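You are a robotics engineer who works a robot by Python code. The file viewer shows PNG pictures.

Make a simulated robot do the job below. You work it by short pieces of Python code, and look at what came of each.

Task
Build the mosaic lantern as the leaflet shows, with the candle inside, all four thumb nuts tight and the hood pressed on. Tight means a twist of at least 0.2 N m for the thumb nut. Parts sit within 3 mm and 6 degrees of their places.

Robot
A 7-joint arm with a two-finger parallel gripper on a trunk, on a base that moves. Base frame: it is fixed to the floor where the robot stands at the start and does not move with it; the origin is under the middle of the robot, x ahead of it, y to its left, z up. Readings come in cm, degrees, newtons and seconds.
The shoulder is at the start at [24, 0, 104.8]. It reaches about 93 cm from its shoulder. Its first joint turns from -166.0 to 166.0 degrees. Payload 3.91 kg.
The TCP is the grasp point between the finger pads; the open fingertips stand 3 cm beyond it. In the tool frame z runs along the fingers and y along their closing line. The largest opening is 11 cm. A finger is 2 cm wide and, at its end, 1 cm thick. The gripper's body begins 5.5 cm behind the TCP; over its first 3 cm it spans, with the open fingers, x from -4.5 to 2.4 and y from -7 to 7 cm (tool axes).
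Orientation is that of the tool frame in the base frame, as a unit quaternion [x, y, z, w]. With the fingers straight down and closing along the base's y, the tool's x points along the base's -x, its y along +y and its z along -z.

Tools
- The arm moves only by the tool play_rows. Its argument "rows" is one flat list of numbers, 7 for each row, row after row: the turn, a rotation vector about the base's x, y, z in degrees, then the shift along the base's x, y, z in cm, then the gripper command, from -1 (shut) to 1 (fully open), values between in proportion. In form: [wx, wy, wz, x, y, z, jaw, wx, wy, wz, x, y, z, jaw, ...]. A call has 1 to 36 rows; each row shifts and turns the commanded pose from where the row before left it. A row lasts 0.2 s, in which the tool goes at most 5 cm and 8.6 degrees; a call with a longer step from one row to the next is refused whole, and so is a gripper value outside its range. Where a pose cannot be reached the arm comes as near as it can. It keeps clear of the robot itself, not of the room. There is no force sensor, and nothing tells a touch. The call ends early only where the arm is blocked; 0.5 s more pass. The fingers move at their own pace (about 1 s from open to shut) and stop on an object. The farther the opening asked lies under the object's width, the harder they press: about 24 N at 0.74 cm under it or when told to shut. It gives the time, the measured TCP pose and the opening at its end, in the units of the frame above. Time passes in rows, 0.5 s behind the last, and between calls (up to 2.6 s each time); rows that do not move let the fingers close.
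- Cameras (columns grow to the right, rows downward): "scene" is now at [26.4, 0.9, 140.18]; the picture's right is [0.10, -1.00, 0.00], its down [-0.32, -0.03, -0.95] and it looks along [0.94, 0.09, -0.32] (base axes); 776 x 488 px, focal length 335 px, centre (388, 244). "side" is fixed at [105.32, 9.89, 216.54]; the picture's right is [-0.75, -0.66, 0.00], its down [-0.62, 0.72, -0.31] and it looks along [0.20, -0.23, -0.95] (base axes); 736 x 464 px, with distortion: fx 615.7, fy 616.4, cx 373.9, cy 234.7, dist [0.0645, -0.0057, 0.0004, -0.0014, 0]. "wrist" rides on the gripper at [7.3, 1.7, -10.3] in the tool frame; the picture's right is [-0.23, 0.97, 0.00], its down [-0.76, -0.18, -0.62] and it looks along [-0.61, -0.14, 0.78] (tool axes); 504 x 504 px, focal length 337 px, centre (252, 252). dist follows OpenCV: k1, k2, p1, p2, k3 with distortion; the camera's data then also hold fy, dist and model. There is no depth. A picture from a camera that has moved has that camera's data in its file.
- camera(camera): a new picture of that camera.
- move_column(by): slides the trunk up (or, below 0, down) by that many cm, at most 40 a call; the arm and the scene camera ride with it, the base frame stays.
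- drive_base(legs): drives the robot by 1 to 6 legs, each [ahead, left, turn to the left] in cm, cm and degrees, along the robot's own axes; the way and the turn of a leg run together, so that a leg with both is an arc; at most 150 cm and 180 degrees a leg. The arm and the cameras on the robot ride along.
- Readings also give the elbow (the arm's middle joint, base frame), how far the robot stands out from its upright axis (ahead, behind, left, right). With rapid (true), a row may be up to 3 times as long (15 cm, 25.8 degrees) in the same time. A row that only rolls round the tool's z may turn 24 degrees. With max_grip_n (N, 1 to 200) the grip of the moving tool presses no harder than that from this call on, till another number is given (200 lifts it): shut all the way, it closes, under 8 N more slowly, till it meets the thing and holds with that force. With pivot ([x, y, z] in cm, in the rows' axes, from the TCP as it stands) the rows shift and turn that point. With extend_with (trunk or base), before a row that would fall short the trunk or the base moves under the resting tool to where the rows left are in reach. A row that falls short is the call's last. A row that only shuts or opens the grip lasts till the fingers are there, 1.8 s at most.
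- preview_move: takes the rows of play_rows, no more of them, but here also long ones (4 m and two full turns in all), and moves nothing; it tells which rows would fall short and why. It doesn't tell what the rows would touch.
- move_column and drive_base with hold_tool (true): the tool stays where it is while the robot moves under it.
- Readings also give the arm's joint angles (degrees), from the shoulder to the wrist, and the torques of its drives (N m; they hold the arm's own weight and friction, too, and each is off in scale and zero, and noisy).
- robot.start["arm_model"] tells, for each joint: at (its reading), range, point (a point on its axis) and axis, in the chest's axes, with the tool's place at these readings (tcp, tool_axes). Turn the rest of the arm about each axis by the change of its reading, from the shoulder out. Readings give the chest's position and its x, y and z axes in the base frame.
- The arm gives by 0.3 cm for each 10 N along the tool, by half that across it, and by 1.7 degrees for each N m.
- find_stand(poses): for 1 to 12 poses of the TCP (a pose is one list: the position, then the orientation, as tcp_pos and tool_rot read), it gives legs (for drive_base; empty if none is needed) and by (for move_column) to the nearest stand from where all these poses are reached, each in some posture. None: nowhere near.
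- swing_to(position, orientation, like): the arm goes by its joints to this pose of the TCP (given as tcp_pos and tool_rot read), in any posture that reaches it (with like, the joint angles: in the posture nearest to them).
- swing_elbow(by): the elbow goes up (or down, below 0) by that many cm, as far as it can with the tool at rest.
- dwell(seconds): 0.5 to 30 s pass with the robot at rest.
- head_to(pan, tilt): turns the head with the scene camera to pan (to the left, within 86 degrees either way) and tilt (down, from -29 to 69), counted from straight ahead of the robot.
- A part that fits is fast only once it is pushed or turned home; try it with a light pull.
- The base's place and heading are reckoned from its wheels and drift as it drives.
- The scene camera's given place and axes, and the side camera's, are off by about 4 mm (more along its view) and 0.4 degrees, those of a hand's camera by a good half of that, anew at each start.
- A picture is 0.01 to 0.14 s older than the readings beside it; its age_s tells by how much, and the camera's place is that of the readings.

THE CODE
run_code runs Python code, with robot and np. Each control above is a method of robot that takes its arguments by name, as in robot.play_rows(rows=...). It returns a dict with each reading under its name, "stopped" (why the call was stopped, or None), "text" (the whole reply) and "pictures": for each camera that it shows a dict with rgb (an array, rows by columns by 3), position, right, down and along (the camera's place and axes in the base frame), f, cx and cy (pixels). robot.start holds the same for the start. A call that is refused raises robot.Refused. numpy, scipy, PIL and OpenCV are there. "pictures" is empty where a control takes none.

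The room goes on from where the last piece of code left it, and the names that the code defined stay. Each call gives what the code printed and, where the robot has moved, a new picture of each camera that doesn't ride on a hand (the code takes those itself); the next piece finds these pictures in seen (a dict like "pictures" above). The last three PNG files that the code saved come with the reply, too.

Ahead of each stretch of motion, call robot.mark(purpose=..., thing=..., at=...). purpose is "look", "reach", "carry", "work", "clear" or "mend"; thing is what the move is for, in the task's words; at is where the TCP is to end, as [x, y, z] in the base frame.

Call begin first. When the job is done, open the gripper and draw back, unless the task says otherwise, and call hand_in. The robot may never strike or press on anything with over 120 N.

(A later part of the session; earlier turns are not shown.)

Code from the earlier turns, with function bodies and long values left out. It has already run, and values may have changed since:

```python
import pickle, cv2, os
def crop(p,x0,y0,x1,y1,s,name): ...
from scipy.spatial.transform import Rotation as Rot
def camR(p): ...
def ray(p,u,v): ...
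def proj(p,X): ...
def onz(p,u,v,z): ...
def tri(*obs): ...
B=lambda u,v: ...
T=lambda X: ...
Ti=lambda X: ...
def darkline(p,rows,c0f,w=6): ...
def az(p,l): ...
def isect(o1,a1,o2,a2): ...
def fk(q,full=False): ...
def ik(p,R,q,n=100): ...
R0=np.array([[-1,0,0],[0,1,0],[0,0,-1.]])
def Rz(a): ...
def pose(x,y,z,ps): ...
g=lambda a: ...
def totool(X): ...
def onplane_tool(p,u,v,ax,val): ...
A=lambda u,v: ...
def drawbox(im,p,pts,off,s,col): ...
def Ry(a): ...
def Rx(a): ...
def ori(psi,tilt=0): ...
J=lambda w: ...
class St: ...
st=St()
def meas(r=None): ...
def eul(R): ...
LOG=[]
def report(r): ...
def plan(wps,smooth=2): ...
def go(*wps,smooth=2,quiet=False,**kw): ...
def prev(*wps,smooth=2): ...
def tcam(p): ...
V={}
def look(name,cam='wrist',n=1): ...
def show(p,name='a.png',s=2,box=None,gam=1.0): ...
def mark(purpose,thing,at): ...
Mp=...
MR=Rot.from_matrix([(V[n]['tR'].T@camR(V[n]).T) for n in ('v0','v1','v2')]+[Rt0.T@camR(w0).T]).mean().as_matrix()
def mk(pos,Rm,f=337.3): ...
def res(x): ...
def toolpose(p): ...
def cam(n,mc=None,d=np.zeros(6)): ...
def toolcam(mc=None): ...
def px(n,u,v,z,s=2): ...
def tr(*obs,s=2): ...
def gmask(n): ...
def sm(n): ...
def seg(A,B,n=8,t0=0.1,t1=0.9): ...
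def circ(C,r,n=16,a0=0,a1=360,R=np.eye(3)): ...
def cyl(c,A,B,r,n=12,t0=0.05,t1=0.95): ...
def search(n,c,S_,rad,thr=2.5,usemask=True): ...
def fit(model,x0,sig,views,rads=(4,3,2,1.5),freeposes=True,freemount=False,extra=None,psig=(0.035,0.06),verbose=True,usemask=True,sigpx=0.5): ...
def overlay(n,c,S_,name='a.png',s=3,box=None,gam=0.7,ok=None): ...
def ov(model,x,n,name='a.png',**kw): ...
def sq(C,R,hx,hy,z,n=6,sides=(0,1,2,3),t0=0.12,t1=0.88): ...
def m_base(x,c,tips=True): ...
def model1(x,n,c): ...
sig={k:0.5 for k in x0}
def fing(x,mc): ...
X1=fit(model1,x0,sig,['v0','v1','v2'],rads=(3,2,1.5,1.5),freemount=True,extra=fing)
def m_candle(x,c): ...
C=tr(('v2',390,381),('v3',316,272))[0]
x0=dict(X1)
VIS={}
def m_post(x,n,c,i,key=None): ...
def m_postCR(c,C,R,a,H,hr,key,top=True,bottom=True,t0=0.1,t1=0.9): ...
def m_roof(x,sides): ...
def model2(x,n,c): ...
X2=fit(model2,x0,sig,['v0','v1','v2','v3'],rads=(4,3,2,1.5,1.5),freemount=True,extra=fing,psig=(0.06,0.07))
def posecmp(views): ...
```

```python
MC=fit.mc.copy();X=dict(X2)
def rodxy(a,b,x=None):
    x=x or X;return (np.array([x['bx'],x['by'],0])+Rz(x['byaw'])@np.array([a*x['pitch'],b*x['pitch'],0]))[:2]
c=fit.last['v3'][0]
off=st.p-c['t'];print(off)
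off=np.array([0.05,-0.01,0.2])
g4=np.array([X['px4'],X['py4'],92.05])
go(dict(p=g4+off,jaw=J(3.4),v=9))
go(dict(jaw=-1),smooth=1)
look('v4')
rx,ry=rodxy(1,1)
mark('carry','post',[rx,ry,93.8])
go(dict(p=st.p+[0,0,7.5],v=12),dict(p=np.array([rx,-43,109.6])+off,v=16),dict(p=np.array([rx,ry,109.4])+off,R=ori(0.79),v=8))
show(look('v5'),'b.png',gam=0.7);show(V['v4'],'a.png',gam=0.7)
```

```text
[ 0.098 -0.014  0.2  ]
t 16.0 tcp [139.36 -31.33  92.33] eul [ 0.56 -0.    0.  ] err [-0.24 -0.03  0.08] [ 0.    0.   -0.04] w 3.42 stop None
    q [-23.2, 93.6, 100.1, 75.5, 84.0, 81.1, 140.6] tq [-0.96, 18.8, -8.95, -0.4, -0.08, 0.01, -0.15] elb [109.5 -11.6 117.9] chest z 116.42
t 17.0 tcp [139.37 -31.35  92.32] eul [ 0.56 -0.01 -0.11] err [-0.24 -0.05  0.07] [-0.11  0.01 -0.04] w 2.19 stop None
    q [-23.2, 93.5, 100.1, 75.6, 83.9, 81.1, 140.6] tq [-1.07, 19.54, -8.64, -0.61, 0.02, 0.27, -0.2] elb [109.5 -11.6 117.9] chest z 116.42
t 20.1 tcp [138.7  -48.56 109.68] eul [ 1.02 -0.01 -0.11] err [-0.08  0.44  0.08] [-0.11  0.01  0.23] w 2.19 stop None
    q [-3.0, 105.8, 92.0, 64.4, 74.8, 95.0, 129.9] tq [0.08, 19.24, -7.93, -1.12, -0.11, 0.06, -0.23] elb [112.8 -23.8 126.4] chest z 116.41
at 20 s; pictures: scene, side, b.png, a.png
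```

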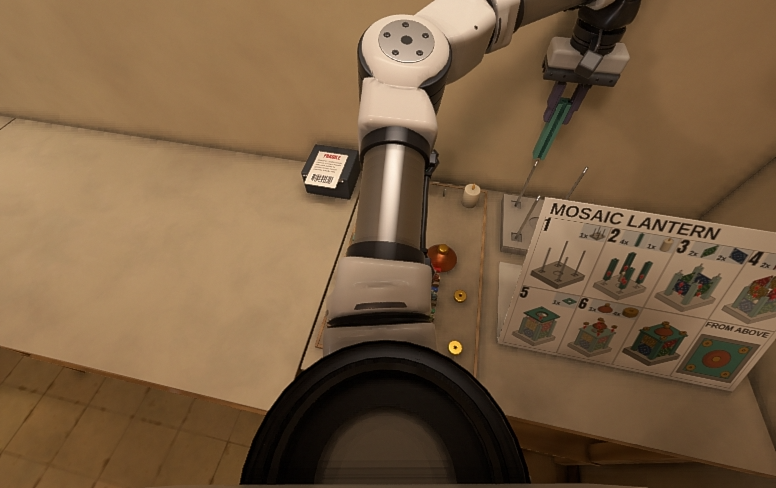

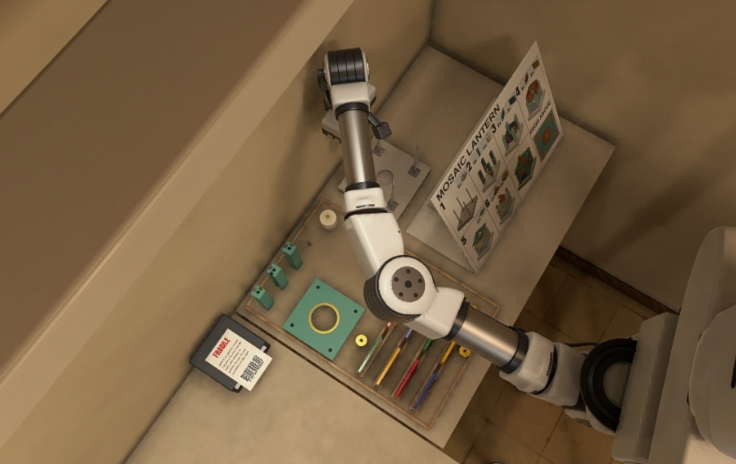

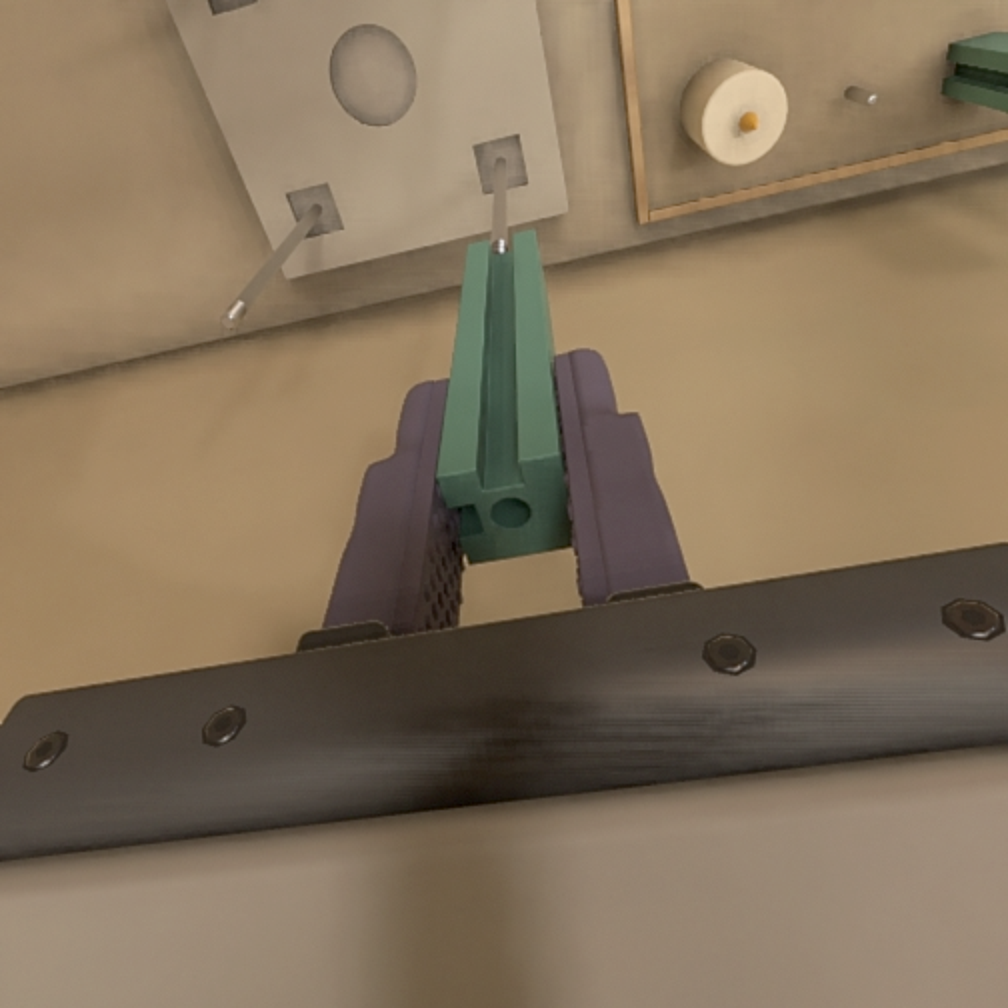

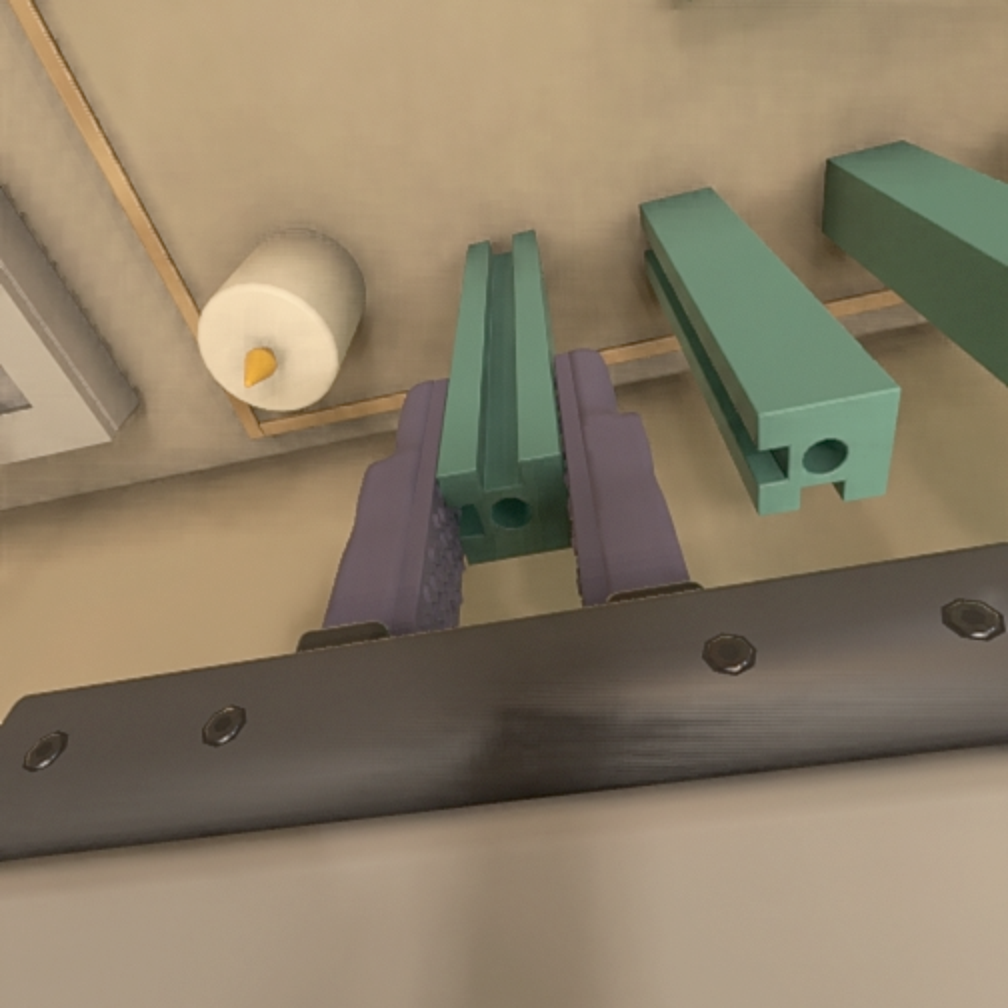

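```python
def held(x,c):
    Rh=Rot.from_rotvec(np.radians([x['ha'],x['hb'],x['hc']])).as_matrix()
    R=c['R']@Rh@R0.T;C=c['t']+c['R']@np.array([x['hx'],x['hy'],x['hz']]);return C,R
def m_heldpost(x,n,c):
    C,R=held(x,c);return m_postCR(c,C,R,x['a'],x['ph'],x['hr'],(n,'h'))
def m_tips(x,c,which):
    o=[]
    for a,b in which:
        P=np.r_[rodxy(a,b,x),x['bz']+x['rh']-0.3];d=P-c['position'];d/=np.linalg.norm(d)
        up=np.array([0,0,1.])-d*d[2];up/=np.linalg.norm(up);R=np.c_[up,np.cross(d,up),d]
        o.append(circ(P,x['rr'],5,-70,70,R))
    return o
def m_base(x,c,rods=((1,1),(1,-1),(-1,1),(-1,-1)),socks=None,tips=(),cen=True,plate=()):
    R=Rz(x['byaw']);C=np.array([x['bx'],x['by'],x['bz']]);o=[]
    for a,b in (rods if socks is None else socks):
        P=C+R@np.array([a*x['pitch'],b*x['pitch'],0]);o.append(sq(P,R,x['hs'],x['hs'],0,4,t0=0.15,t1=0.85))
    for a,b in rods:
        P=C+R@np.array([a*x['pitch'],b*x['pitch'],0]);o.append(cyl(c,P+[0,0,0.5],P+[0,0,x['rh']-0.3],x['rr'],14))
    if cen:o.append(circ(C,x['cr'],16))
    if plate:o.append(sq(C,R,x['bs'],x['bs'],-0.1,12,sides=plate))
    return o+m_tips(x,c,tips)
def model3(x,n,c):
    if n in('v0','v1','v3'): return model2(x,n,c)
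    if n=='v2': return np.concatenate([model2(x,n,c)]+m_tips(x,c,[(1,1)]))
    o=m_heldpost(x,n,c)+m_candle(x,c)
    if n=='v4':
        for i in(2,3): o+=m_post(x,n,c,i)
    if n=='v5': o+=m_base(x,c,rods=((1,1),(1,-1)),socks=((1,1),(1,-1),(-1,-1)),tips=[(1,-1)])
    return np.concatenate(o)
gm0=gmask
def gmask(n):
    p=V[n]
    if 'mask' not in p:
        m=np.zeros((504,504),np.uint8);c=toolcam();h=p['w']/2
        cv2.fillPoly(m,[np.array([[0,346],[504,267],[504,504],[0,504]])],1)
        for sg in(-1,1):
            for z0,z1,t in((2.9,0.3,1.0),(0.6,-5.5,1.5)):
                pts=[(x,sg*(h+y),z) for x in(-1.0,1.0) for y in(0.1,t) for z in(z0,z1)]
                cv2.fillConvexPoly(m,cv2.convexHull(proj(c,pts).round().astype(np.int32)),1)
        p['mask']=cv2.dilate(m,np.ones((3,3),np.uint8))
    return p['mask']
x0=dict(X);x0.update(hx=-0.17,hy=0,hz=-0.7,ha=0,hb=0,hc=0,rh=14.45,fz=2.9)
sig.update(hx=.3,hy=.3,hz=.3,ha=1,hb=1,hc=1,rh=0.3)
X3=fit(model3,x0,sig,['v0','v1','v2','v3','v4','v5'],rads=(3,2,1.5,1.5),freemount=True,extra=fing,psig=(0.04,0.05))
ov(model3,X3,'v5','a.png',s=4,box=(90,0,400,300))
posecmp(['v4','v5'])
c=fit.last['v5'][0];C,R=held(X3,c);print('top',C,'bottom',C-R[:,2]*X3['ph'],'rod',rodxy(1,1,X3),X3['bz']+X3['rh'],Rot.from_matrix(R).as_euler('xyz',degrees=True))
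```

```text
pz=93.014(0.107)  ph=12.522(0.029)  a=1.083(0.003)  hr=0.352(0.004)  ra=0.726(0.095)  rx=126.929(0.033)  ry=-18.962(0.027)  rz=82.027(0.112)  rs=6.582(0.012)  rhr=0.353(0.007)  pitch=4.994(0.007)  bx=133.847(0.037)  by=-54.058(0.039)  bz=82.550(0.111)  byaw=0.883(0.074)  hs=1.180(0.005)  rh=14.283(0.033)  rr=0.287(0.004)  cr=2.039(0.009)  px1=139.369(0.039)  py1=-14.817(0.034)  pa1=1.051(0.363)  px2=139.438(0.036)  py2=-20.309(0.027)  pa2=0.844(0.209)  px3=139.508(0.035)  py3=-25.808(0.024)  pa3=0.576(0.196)  px4=139.578(0.034)  py4=-31.300(0.023)  pa4=0.312(0.340)  fw=0.904(0.011)  fz=2.895(0.103)  cx=138.630(0.034)  cy=-37.791(0.027)  cz=85.390(0.112)  crr=1.878(0.006)  hx=-0.179(0.045)  hy=-0.031(0.015)  hz=-0.700(0.112)  ha=-0.035(0.067)  hb=0.172(0.142)  hc=0.148(0.294)
mount [-0.145 -0.109  0.224  0.008  0.238 -0.037] [0.021 0.015 0.103 0.034 0.038 0.058]
   v0 n 30 / 42 med|e| 0.18 [ 0.01  -0.014  0.017 -0.019 -0.026 -0.006]
   v1 n 284 / 434 med|e| 0.10 [-0.007 -0.014  0.024  0.005  0.01  -0.022]
   v2 n 297 / 465 med|e| 0.12 [ 0.056 -0.036  0.001  0.001 -0.004  0.058]
   v3 n 178 / 396 med|e| 0.12 [-0.019  0.033 -0.028 -0.012 -0.01  -0.001]
   v4 n 131 / 168 med|e| 0.12 [ 0.025  0.072 -0.008  0.032 -0.006 -0.003]
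   v5 n 165 / 197 med|e| 0.16 [-0.066 -0.041 -0.005 -0.005  0.033 -0.02 ]
v4 fit [139.42 -31.21  92.28] reply-fit [-0.05 -0.14  0.04] [-0.07  0.03  0.07] pic-fit [ 0.   -0.   -0.02] [ 0.   -0.02 -0.06] cmd-fit [ 0.18 -0.09 -0.03] [0.05 0.02 0.1 ]
v5 fit [138.7  -48.6  109.61] reply-fit [-0.    0.04  0.07] [-0.07 -0.05  0.  ] pic-fit [ 0.13  0.04 -0.06] [ 0.08 -0.02  0.04] cmd-fit [ 0.08 -0.4  -0.01] [ 0.04 -0.05 -0.23]
top [138.877 -48.632 110.31 ] bottom [138.827 -48.634  97.787] rod [138.764 -48.987] 96.83265754143193 [-0.007  0.228  0.867]
at 20 s; pictures: a.png
```

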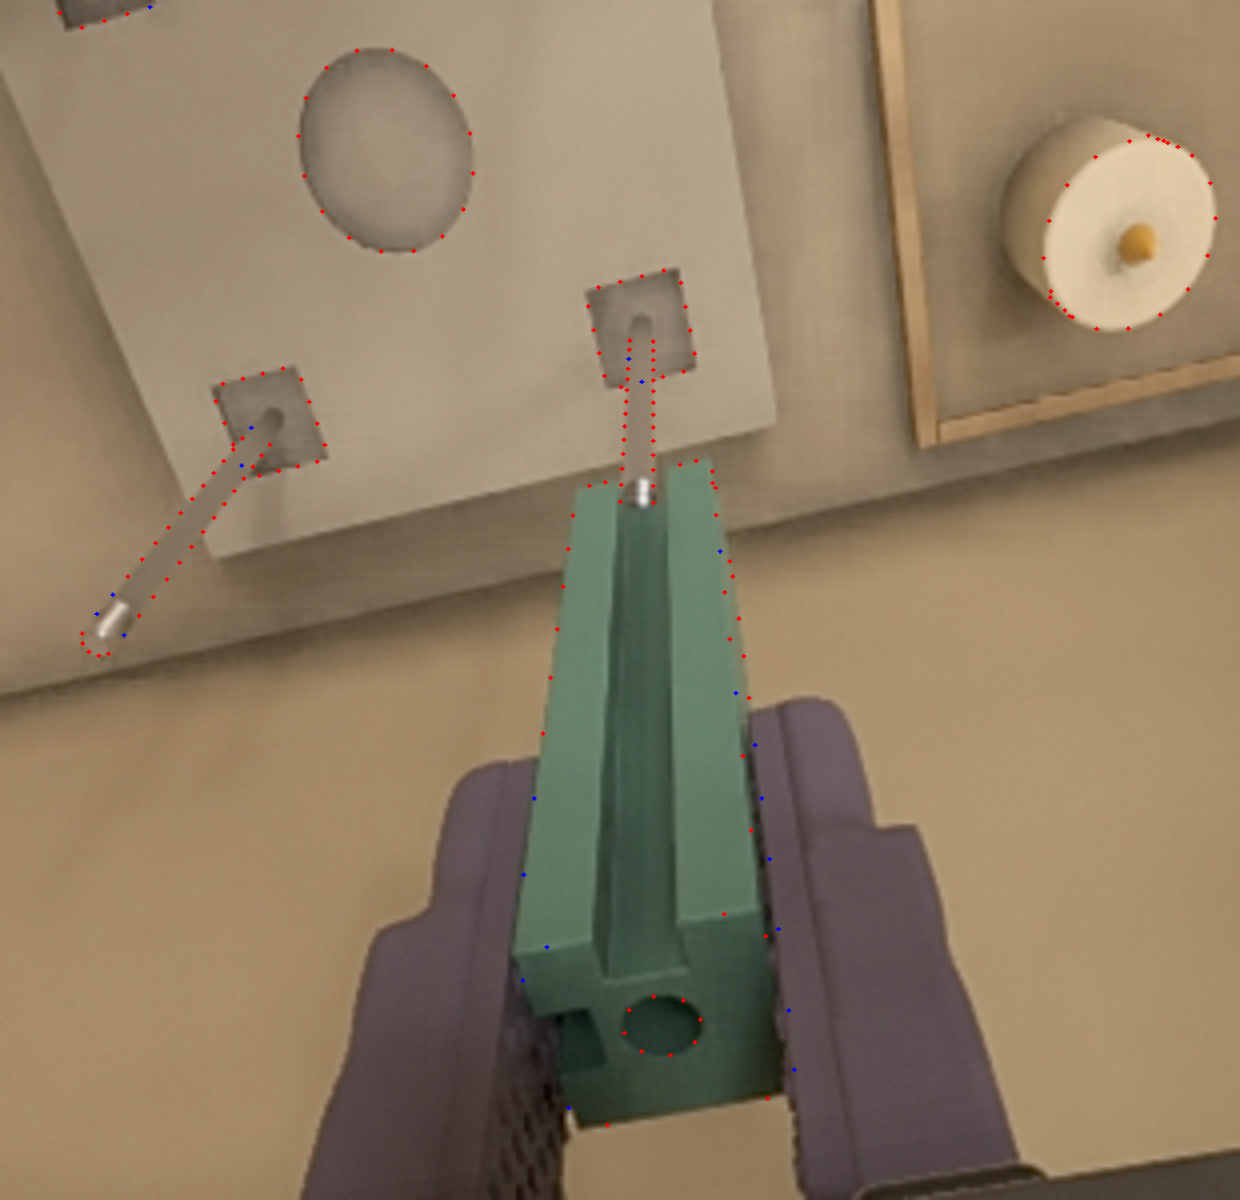

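```python
MC=fit.mc.copy();X=dict(X3)
go(dict(p=st.p+[-0.06,-0.15,-0.55],v=2),smooth=1)
look('v6')
def m6(x,n,c): return np.concatenate(m_heldpost(x,n,c)+m_base(x,c,rods=((1,1),(1,-1)),socks=((1,1),(1,-1),(-1,-1)),tips=[(1,-1)])+m_candle(x,c))
hs_=dict(hx=.1,hy=.05,hz=.1,ha=.3,hb=.5,hc=.3)
x=fit(m6,X,hs_,['v6'],rads=(2,1.5,1.5),psig=(0.05,0.05));posecmp(['v6'])
c=fit.last['v6'][0];C,R=held(x,c);print('top',C,'bottom',C-R[:,2]*x['ph'],'rod',rodxy(1,1,x))
```

```text
t 20.9 tcp [138.6  -48.84 109.1 ] eul [ 1.02 -0.12 -0.1 ] err [-0.11  0.31  0.05] [-0.11  0.12  0.23] w 2.19 stop None
    q [-3.0, 106.1, 93.4, 64.9, 73.9, 93.9, 129.7] tq [-0.9, 19.94, -8.46, -1.86, -0.16, 0.03, -0.08] elb [112.8 -23.9 126. ] chest z 116.39
hx=-0.178(0.039)  hy=-0.029(0.010)  hz=-0.701(0.047)  ha=-0.125(0.070)  hb=0.602(0.146)  hc=0.249(0.245)
   v6 n 162 / 197 med|e| 0.14 [-0.002  0.028 -0.035  0.021 -0.009  0.004]
v6 fit [138.61 -48.81 109.02] reply-fit [-0.01 -0.03  0.08] [-0.13  0.06  0.01] pic-fit [ 0.01 -0.02 -0.02] [ 0.09 -0.04 -0.02] cmd-fit [ 0.1  -0.34  0.03] [-0.02 -0.06 -0.22]
top [138.788 -48.836 109.716] bottom [138.642 -48.806  97.195] rod [138.764 -48.987]
at 21 s; pictures: scene, side
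```

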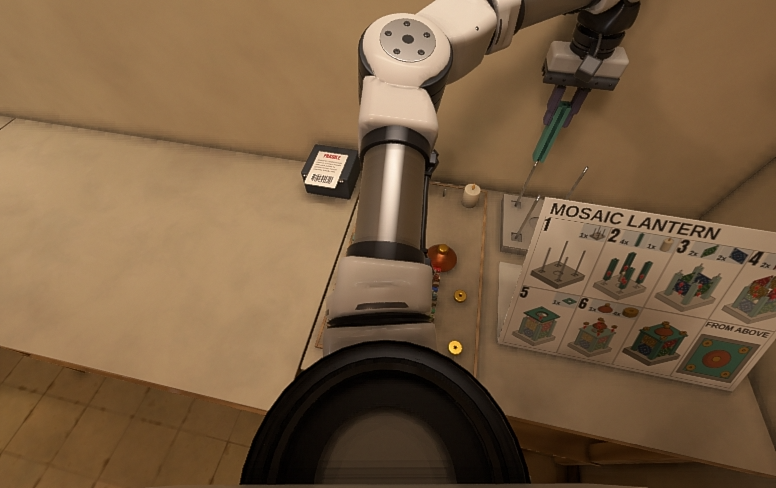

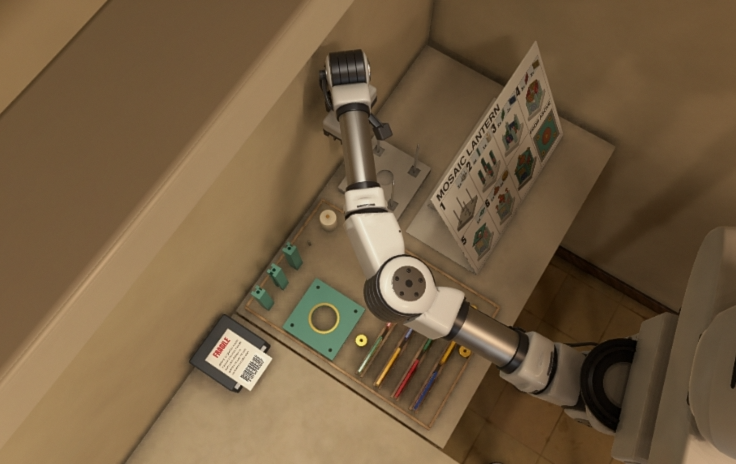

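```python
ov(m6,x,'v6','a.png',s=14,box=(220,85,290,145))
overlay('v5',c,m6(X,'v6',c),'b.png',s=14,box=(220,85,290,145))
```

```text
at 21 s; pictures: a.png, b.png
```

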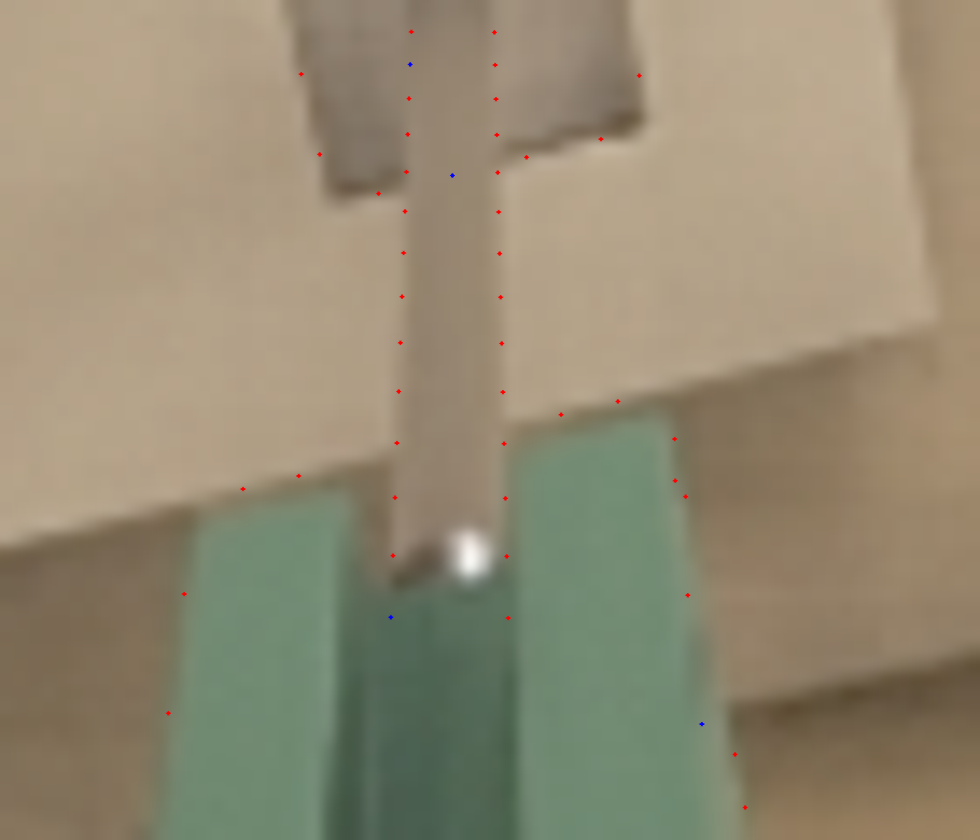

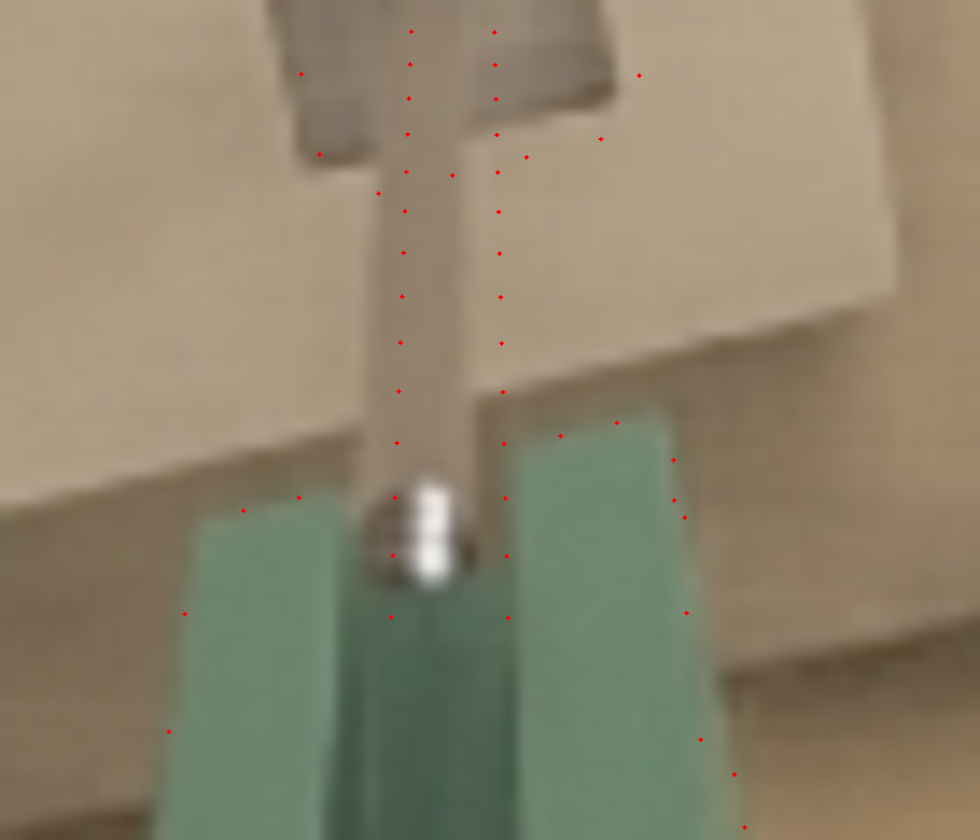

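```python
for p_,R_,r_ in LOG: print(r_['robot x, y, heading'],r_['chest position'],r_['chest axes'][0],r_['chest axes'][1])
C,R=held(X,c);b=C-R[:,2]*X['ph'];d=rodxy(1,1)-b[:2];print(b,d)
go(dict(p=st.p+[d[0],d[1],-0.1],hold=0.4),dict(p=st.p+[d[0],d[1],-2.2],v=2.5),smooth=1)
look('v7')
x=fit(m6,X,hs_,['v7'],rads=(2,1.5,1.5),psig=(0.05,0.05));posecmp(['v7'])
c=fit.last['v7'][0];C,R=held(x,c);print('top',C,'bottom',C-R[:,2]*x['ph'],'rod',rodxy(1,1,x))
ov(m6,x,'v7','a.png',s=4,box=(90,0,400,300))
```

```text
[59.63, -27.2, 21.4] [72.52, -21.53, 116.41] [0.9324, 0.3614, 0.0] [-0.3614, 0.9324, -0.0001]
[59.63, -27.2, 21.4] [72.52, -21.54, 116.42] [0.9324, 0.3614, 0.0] [-0.3614, 0.9324, 0.0]
[59.63, -27.2, 21.4] [72.53, -21.54, 116.41] [0.9324, 0.3614, -0.0001] [-0.3614, 0.9324, 0.0]
[59.63, -27.2, 21.4] [72.52, -21.54, 116.42] [0.9324, 0.3613, 0.0] [-0.3613, 0.9324, -0.0001]
[59.63, -27.2, 21.4] [72.52, -21.54, 116.42] [0.9324, 0.3613, 0.0] [-0.3613, 0.9324, 0.0]
[59.63, -27.2, 21.4] [72.53, -21.53, 116.41] [0.9324, 0.3614, -0.0001] [-0.3614, 0.9324, 0.0]
[59.63, -27.2, 21.4] [72.54, -21.53, 116.39] [0.9324, 0.3613, -0.0001] [-0.3613, 0.9324, 0.0]
[138.737 -48.826  97.193] [ 0.026 -0.162]
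t 22.7 tcp [138.53 -49.01 106.91] eul [ 1.02 -0.    0.  ] err [-0.21  0.3   0.06] [0.   0.   0.23] w 2.19 stop None
    q [-3.1, 104.6, 94.2, 66.2, 75.0, 92.1, 128.9] tq [-0.3, 19.92, -8.63, -1.37, -0.41, 0.04, -0.13] elb [112.5 -23.8 125.1] chest z 116.39
hx=-0.159(0.040)  hy=-0.030(0.011)  hz=-0.719(0.048)  ha=-0.077(0.071)  hb=0.050(0.147)  hc=0.196(0.248)
   v7 n 161 / 197 med|e| 0.12 [-0.024 -0.036  0.034 -0.01  -0.007  0.01 ]
v7 fit [138.57 -49.04 106.88] reply-fit [-0.04  0.03  0.03] [-0.1   0.03  0.04] pic-fit [ 0.09  0.04 -0.1 ] [ 0.12 -0.02 -0.06] cmd-fit [ 0.17 -0.27 -0.03] [-0.1   0.03 -0.19]
top [138.731 -49.072 107.601] bottom [138.727 -49.034  95.078] rod [138.764 -48.987]
at 23 s; pictures: scene, side, a.png
```

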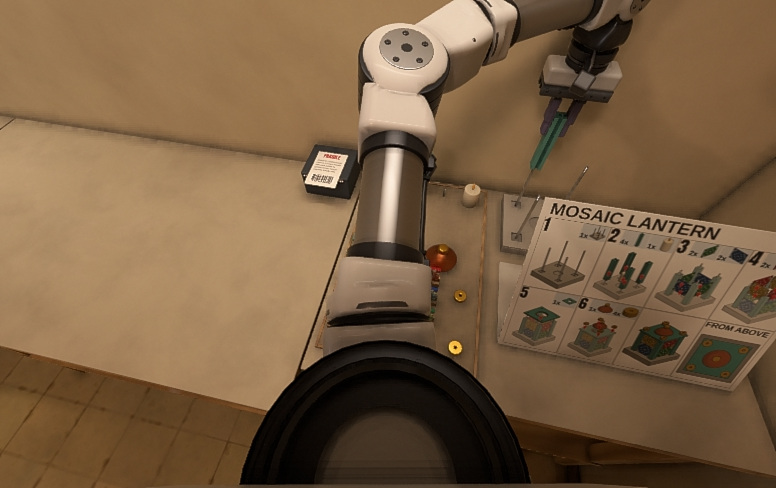

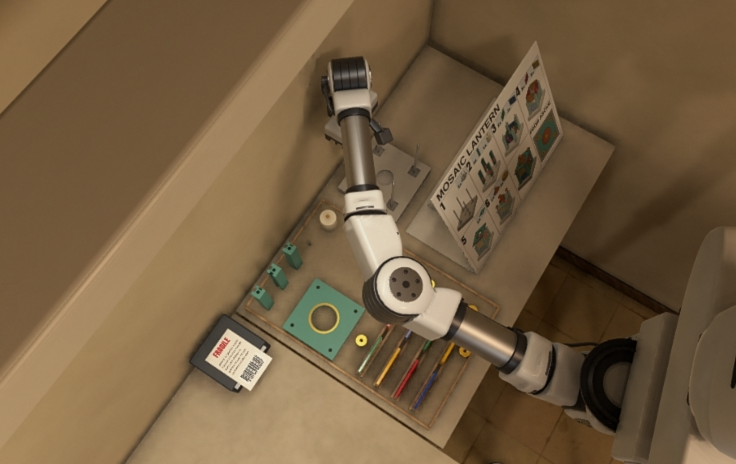

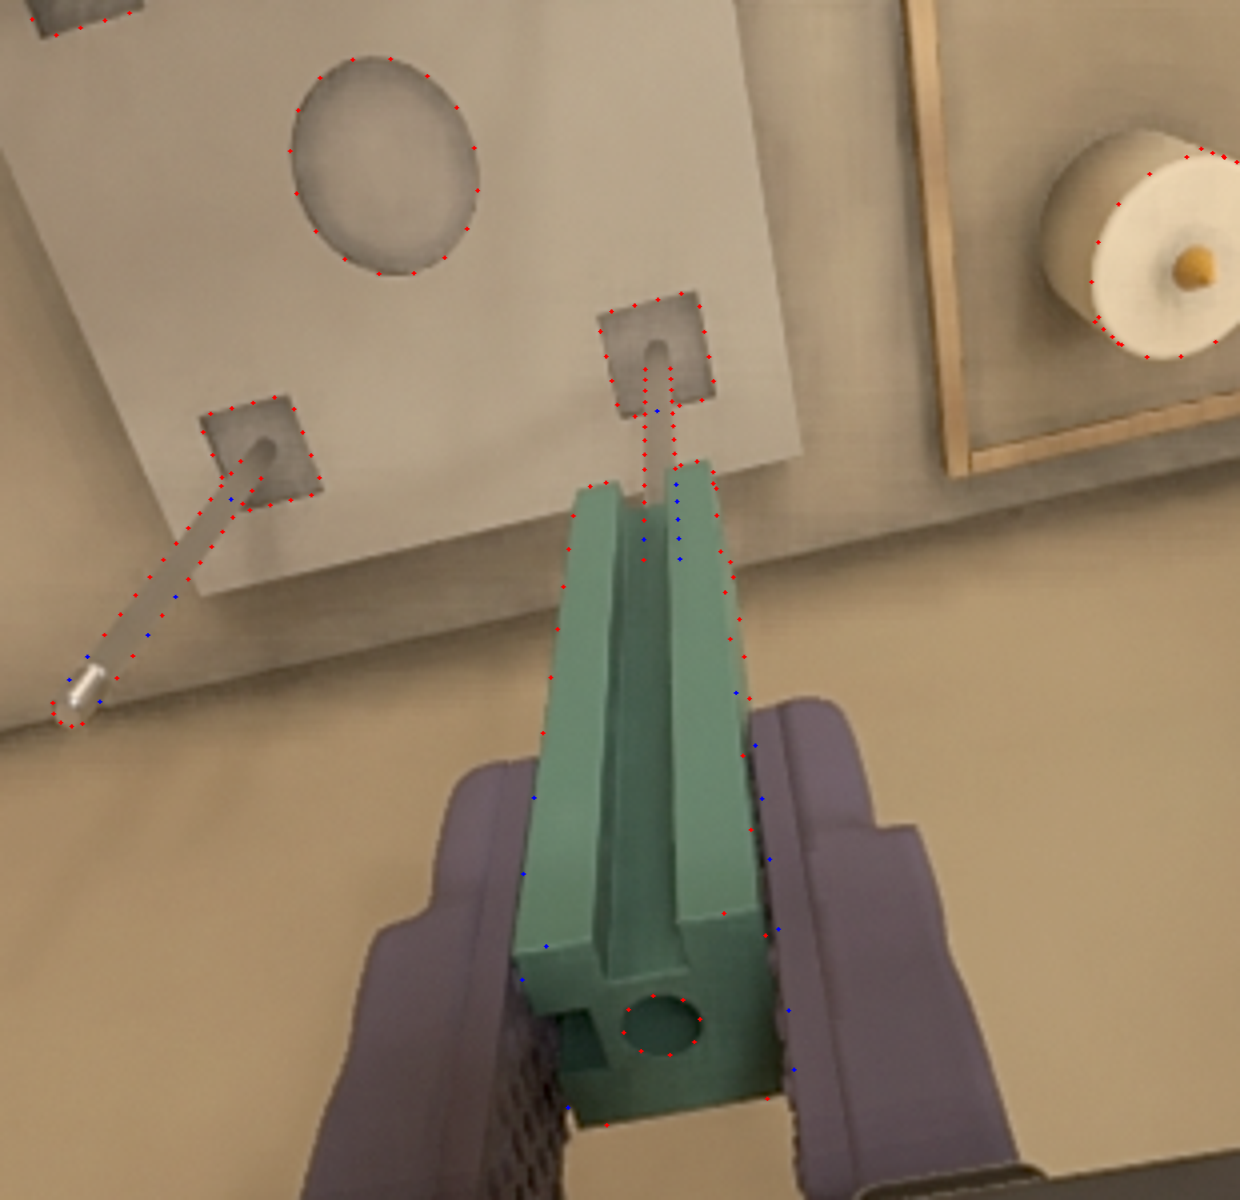

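```python
def zat(c,u,v,xy):
    o,d=ray(c,u,v);t=(np.array(xy)-o[:2])@d[:2]/(d[:2]@d[:2]);P=o+d*t;return P
print(zat(cam('v2'),145/4,30+278/4,rodxy(-1,1)),zat(cam('v2'),386/4,30+677/4,rodxy(1,1)))
go(dict(p=st.p+[0.06,0.12,-12.1],v=8),dict(p=st.p+[0.06,0.12,-12.75],v=1.5))
look('v8')
def m8(x,n,c): return np.concatenate(m_heldpost(x,n,c)+m_base(x,c,rods=((1,-1),),socks=((1,-1),),plate=()))
x=fit(m8,X,hs_,['v8'],rads=(2,1.5,1.5),psig=(0.05,0.05));posecmp(['v8'])
c=fit.last['v8'][0];C,R=held(x,c);print('top',C,'bottom',C-R[:,2]*x['ph'],'rod',rodxy(1,1,x))
ov(m8,x,'v8','a.png',s=3,box=(0,0,400,300))
```

```text
[128.681 -49.157  82.082] [138.714 -49.021  82.069]
t 25.2 tcp [138.68 -48.97  94.16] eul [ 1.02 -0.01 -0.11] err [-0.12  0.23  0.06] [-0.11  0.01  0.23] w 2.19 stop None
    q [-3.6, 95.1, 100.2, 69.2, 81.5, 82.4, 127.1] tq [-0.16, 19.83, -9.38, -0.09, -0.4, -0.06, -0.21] elb [113.6 -23.1 119.1] chest z 116.39
hx=-0.147(0.040)  hy=-0.027(0.011)  hz=-0.710(0.048)  ha=-0.055(0.075)  hb=0.132(0.148)  hc=0.175(0.250)
   v8 n 90 / 108 med|e| 0.11 [-0.083 -0.008 -0.037  0.02  -0.003 -0.018]
v8 fit [138.61 -49.03  94.15] reply-fit [0.07 0.07 0.01] [-0.16  0.02  0.05] pic-fit [ 0.1  -0.05  0.06] [ 0.12 -0.01 -0.01] cmd-fit [ 0.19 -0.16 -0.05] [-0.04  0.01 -0.18]
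top [138.758 -49.057  94.855] bottom [138.731 -49.036  82.333] rod [138.764 -48.987]
at 25 s; pictures: scene, side, a.png
```

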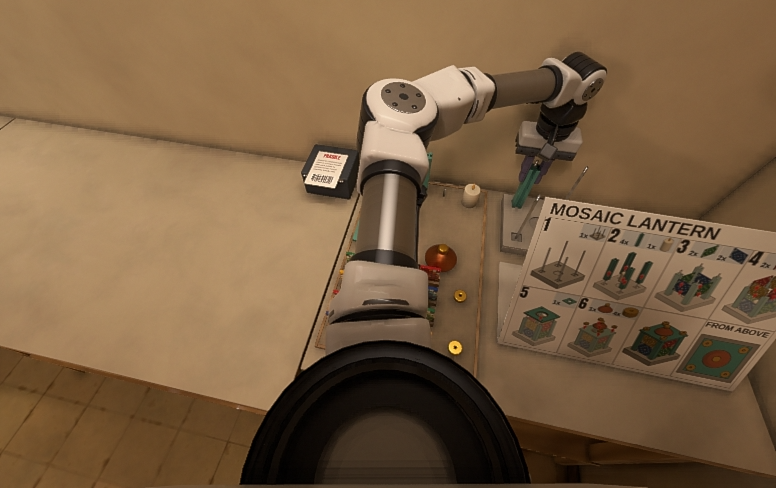

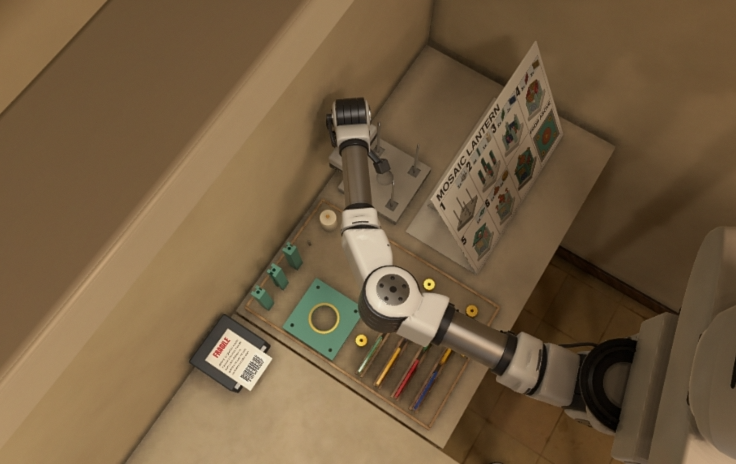

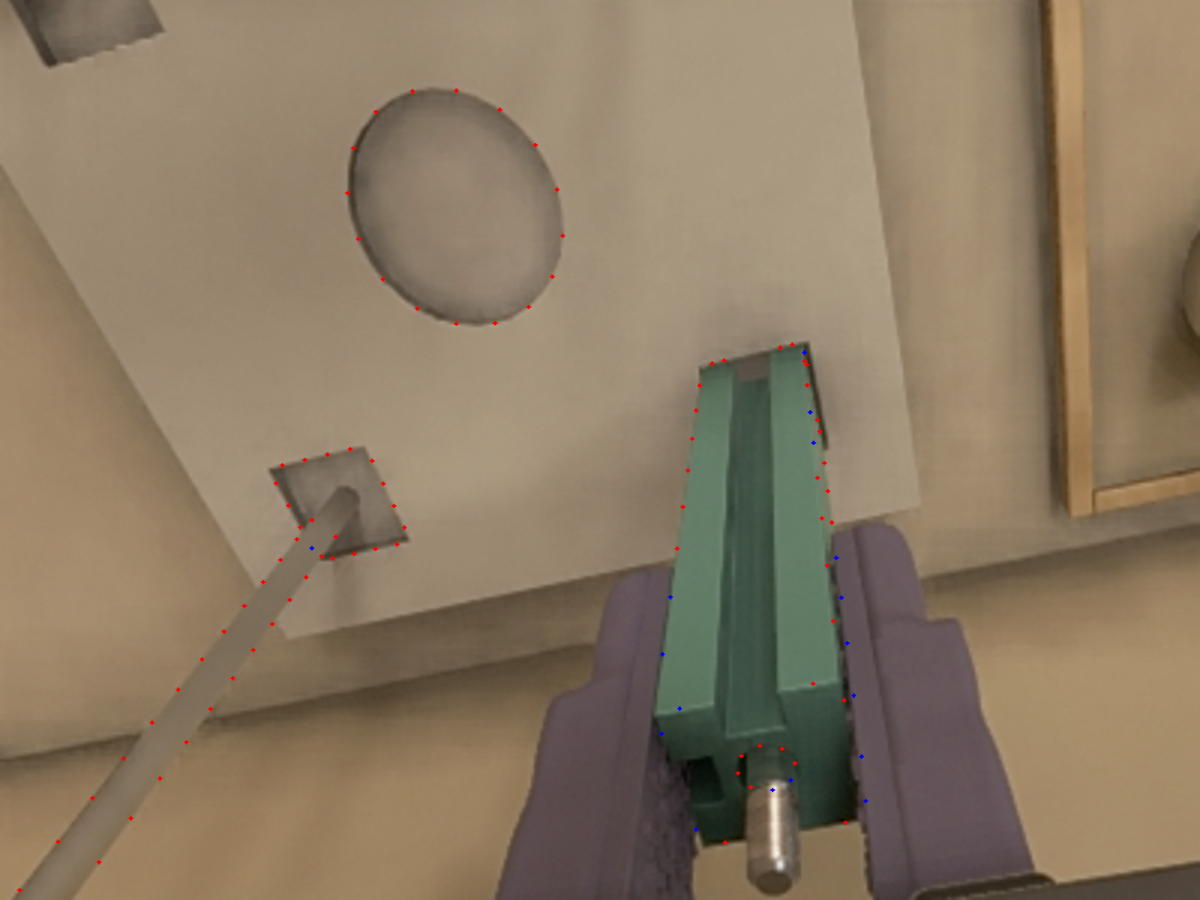

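```python
go(dict(p=st.p+[0,0,-0.24],v=1.2),dict(jaw=J(3.8),hold=0.4),smooth=1)
look('v9')
mark('reach','post',[X['px2'],X['py2'],92.1])
g2=np.array([X['px2'],X['py2'],92.1]);off=np.array([0.15,0.15,0])
go(dict(p=[st.p[0],st.p[1],101.8],v=14),dict(p=[139.3,-42,102],v=20),dict(p=np.r_[g2[:2],99]+off,R=ori(0.7),v=20),dict(hold=0.3),dict(p=g2+off,v=10))
look('v10')
def mg(i,others=()):
    def m(x,n,c):
        o=m_post(x,n,c,i)
        for j in others:o+=m_post(x,n,c,j)
        return np.concatenate(o)
    return m
m=mg(2,(1,3));x=fit(m,X,{},['v10'],rads=(3,2,1.5),psig=(0.06,0.05));posecmp(['v10'])
ov(m,x,'v10','a.png',s=2.5);show(V['v9'],'b.png',gam=0.7)
for p_,R_,r_ in LOG:
    pf,Rf=fk(r_['joint angles']);Rc=np.array(r_['chest axes']).T;pf=T(np.array(r_['chest position'])+Rc@pf);print(p_.round(1),'meas-cmd',(T(r_['tcp_pos'])-p_).round(2),'fk-cmd',(pf-p_).round(2))
```

```text
t 26.1 tcp [138.56 -49.1   94.04] eul [ 1.02 -0.12 -0.1 ] err [-0.24  0.09  0.18] [-0.11  0.12  0.23] w 3.76 stop None
    q [-3.6, 94.9, 100.3, 69.1, 81.6, 82.2, 127.2] tq [-0.73, 20.15, -8.51, -0.6, -0.11, 0.08, -0.14] elb [113.7 -23.1 118.7] chest z 116.4
t 30.0 tcp [139.44 -20.05  92.19] eul [ 1.02 -0.12 -0.1 ] err [-0.15  0.11  0.09] [-0.11  0.12  0.32] w 3.76 stop None
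    q [-32.4, 93.2, 100.2, 73.1, 83.9, 81.3, 151.8] tq [-0.75, 19.57, -8.68, -0.07, -0.13, 0.05, -0.19] elb [106.3  -7.1 117.7] chest z 116.4

   v10 n 136 / 144 med|e| 0.16 [-0.007 -0.026  0.018  0.049 -0.034 -0.004]
v10 fit [139.43 -20.03  92.13] reply-fit [ 0.01 -0.02  0.06] [-0.13  0.02  0.05] pic-fit [ 0.    0.07 -0.1 ] [ 0.04  0.05 -0.04] cmd-fit [ 0.16 -0.13 -0.03] [-0.03 -0.1  -0.27]
[120. -22. 108.] meas-cmd [-0.14  0.52 -0.06] fk-cmd [-0.15  0.6  -0.01]
[133. -31. 103.] meas-cmd [-0.23  0.16 -0.21] fk-cmd [-0.19  0.14 -0.13]
[139.6 -31.4  98. ] meas-cmd [-0.07 -0.1  -0.15] fk-cmd [-0.08  0.02 -0.14]
[139.6 -31.3  92.2] meas-cmd [-0.24 -0.03  0.08] fk-cmd [-0.13  0.14  0.15]
[139.6 -31.3  92.2] meas-cmd [-0.24 -0.05  0.07] fk-cmd [-0.23  0.04  0.06]
[138.8 -49.  109.6] meas-cmd [-0.08  0.44  0.08] fk-cmd [-0.14  0.32  0.05]
[138.7 -49.2 109. ] meas-cmd [-0.11  0.31  0.05] fk-cmd [-0.17  0.35 -0.03]
[138.7 -49.3 106.8] meas-cmd [-0.21  0.3   0.06] fk-cmd [-0.22  0.19  0.1 ]
[138.8 -49.2  94.1] meas-cmd [-0.12  0.23  0.06] fk-cmd [-0.25  0.13  0.07]
[138.8 -49.2  93.9] meas-cmd [-0.24  0.09  0.18] fk-cmd [-0.22  0.16  0.1 ]
[139.6 -20.2  92.1] meas-cmd [-0.15  0.11  0.09] fk-cmd [-0.16  0.16  0.05]
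at 30 s; pictures: scene, side, a.png, b.png
```

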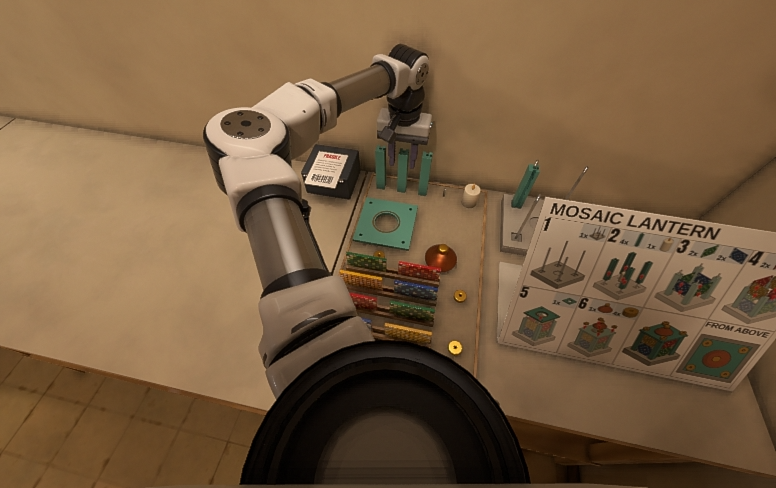

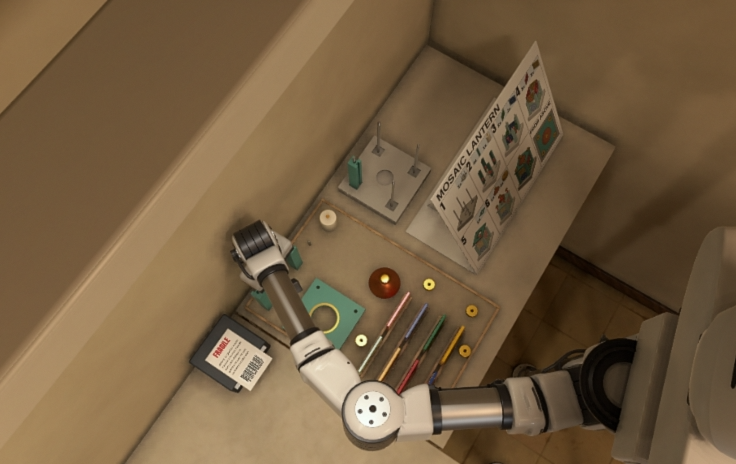

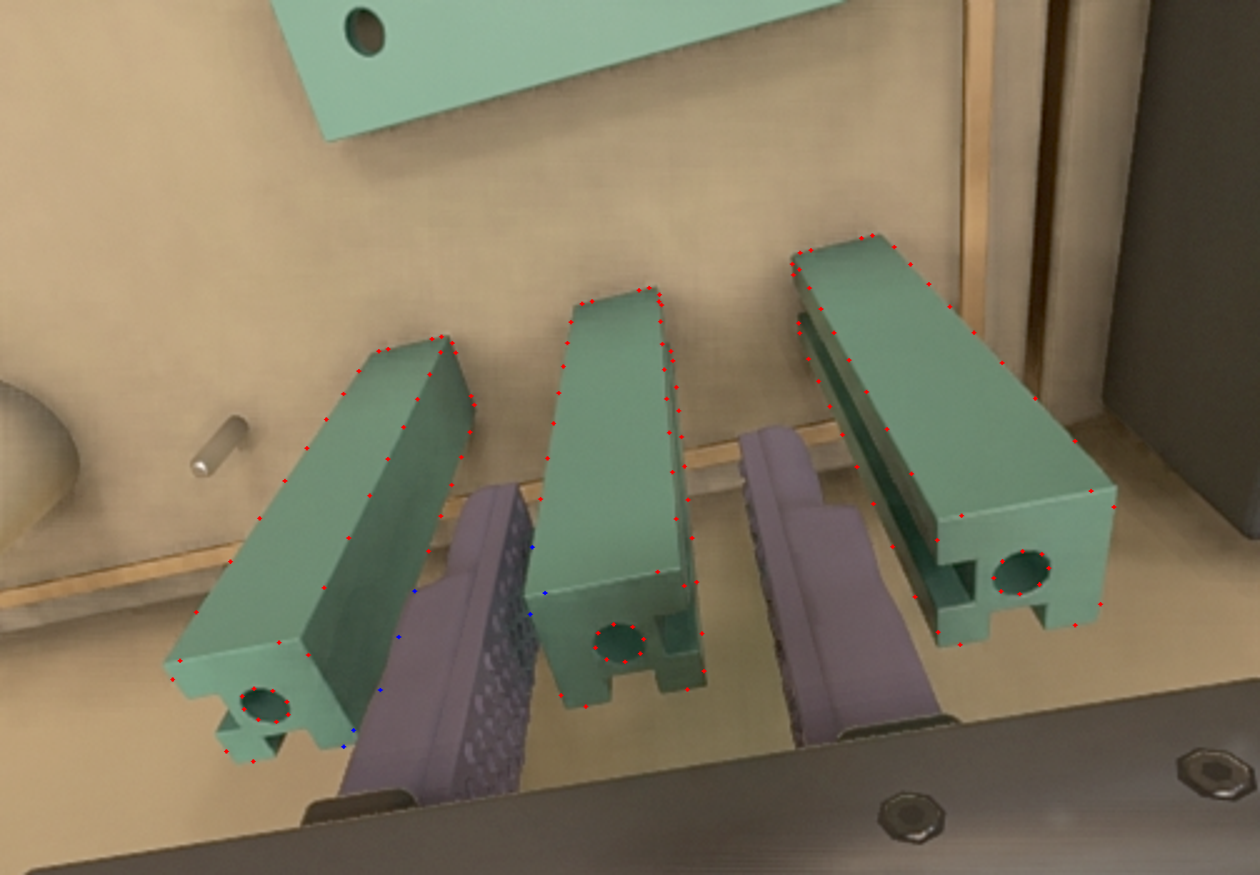

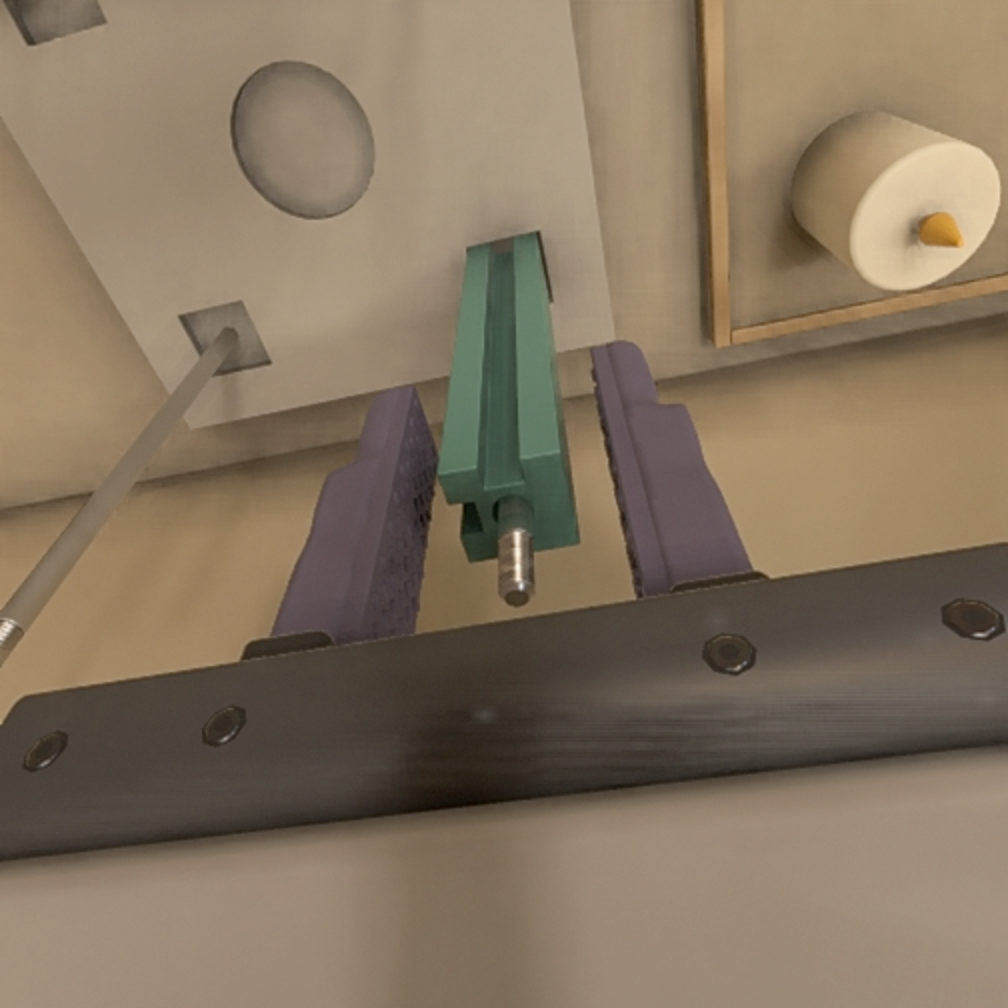

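```python
c=fit.last['v10'][0]
for u,v in [(10,630),(220,590),(700,498),(835,472),(1065,425),(1100,413)]: print(onz(c,u/2.5,v/2.5,80.15))
st.p=st.p+[-0.16,0.13,0.03];st.R=Rz(0.27)@st.R
go(dict(p=st.p+[0.0,-0.27,0],R=ori(0.8),jaw=J(3.0),hold=0.4),smooth=1)
go(dict(jaw=-1),smooth=1)
look('v11')
rx,ry=rodxy(1,-1)
mark('carry','post',[rx,ry,93.9])
go(dict(p=st.p+[0,0,5],v=12),dict(p=[137,-21,106.5],v=18),dict(p=[136,-44,110.2],R=ori(65),v=20),dict(p=[137.2,ry+0.5,110.2],R=ori(90.88),v=16),dict(p=[rx,ry,109.6],v=3))
show(look('v12'),'b.png',gam=0.7);show(V['v11'],'a.png',gam=0.7)
```

```text
[144.818 -42.592  80.15 ]
[144.776 -34.868  80.15 ]
[144.673 -19.175  80.15 ]
[144.643 -15.192  80.15 ]
[144.509  -8.797  80.15 ]
[144.34   -7.884  80.15 ]
t 30.9 tcp [139.51 -20.29  92.43] eul [ 0.45 -0.11  0.01] err [0.08 0.   0.3 ] [ 0.01  0.11 -0.35] w 3.0 stop None
    q [-32.2, 93.3, 100.1, 73.1, 83.9, 81.4, 152.0] tq [-0.75, 19.69, -8.86, -0.34, -0.16, 0.11, -0.18] elb [106.1  -7.  118. ] chest z 116.4
t 31.7 tcp [139.51 -20.29  92.43] eul [ 0.45 -0.11  0.01] err [0.08 0.   0.3 ] [ 0.01  0.11 -0.35] w 2.17 stop None
    q [-32.2, 93.3, 100.1, 73.1, 83.9, 81.4, 152.0] tq [-0.52, 19.18, -8.67, -0.64, -0.17, 0.11, -0.16] elb [106.1  -7.  118. ] chest z 116.4
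t 36.4 tcp [138.91 -58.92 109.81] eul [90.42 -0.09 -0.07] err [-0.01  0.06  0.21] [-0.09 -0.08 -0.46] w 2.17 stop None
    q [14.0, 107.1, 100.1, 48.3, 70.6, 94.0, 40.9] tq [-0.55, 21.78, -6.64, -1.52, -0.1, -0.07, -0.15] elb [112.9 -33.8 126.6] chest z 116.57
at 36 s; pictures: scene, side, b.png, a.png
```

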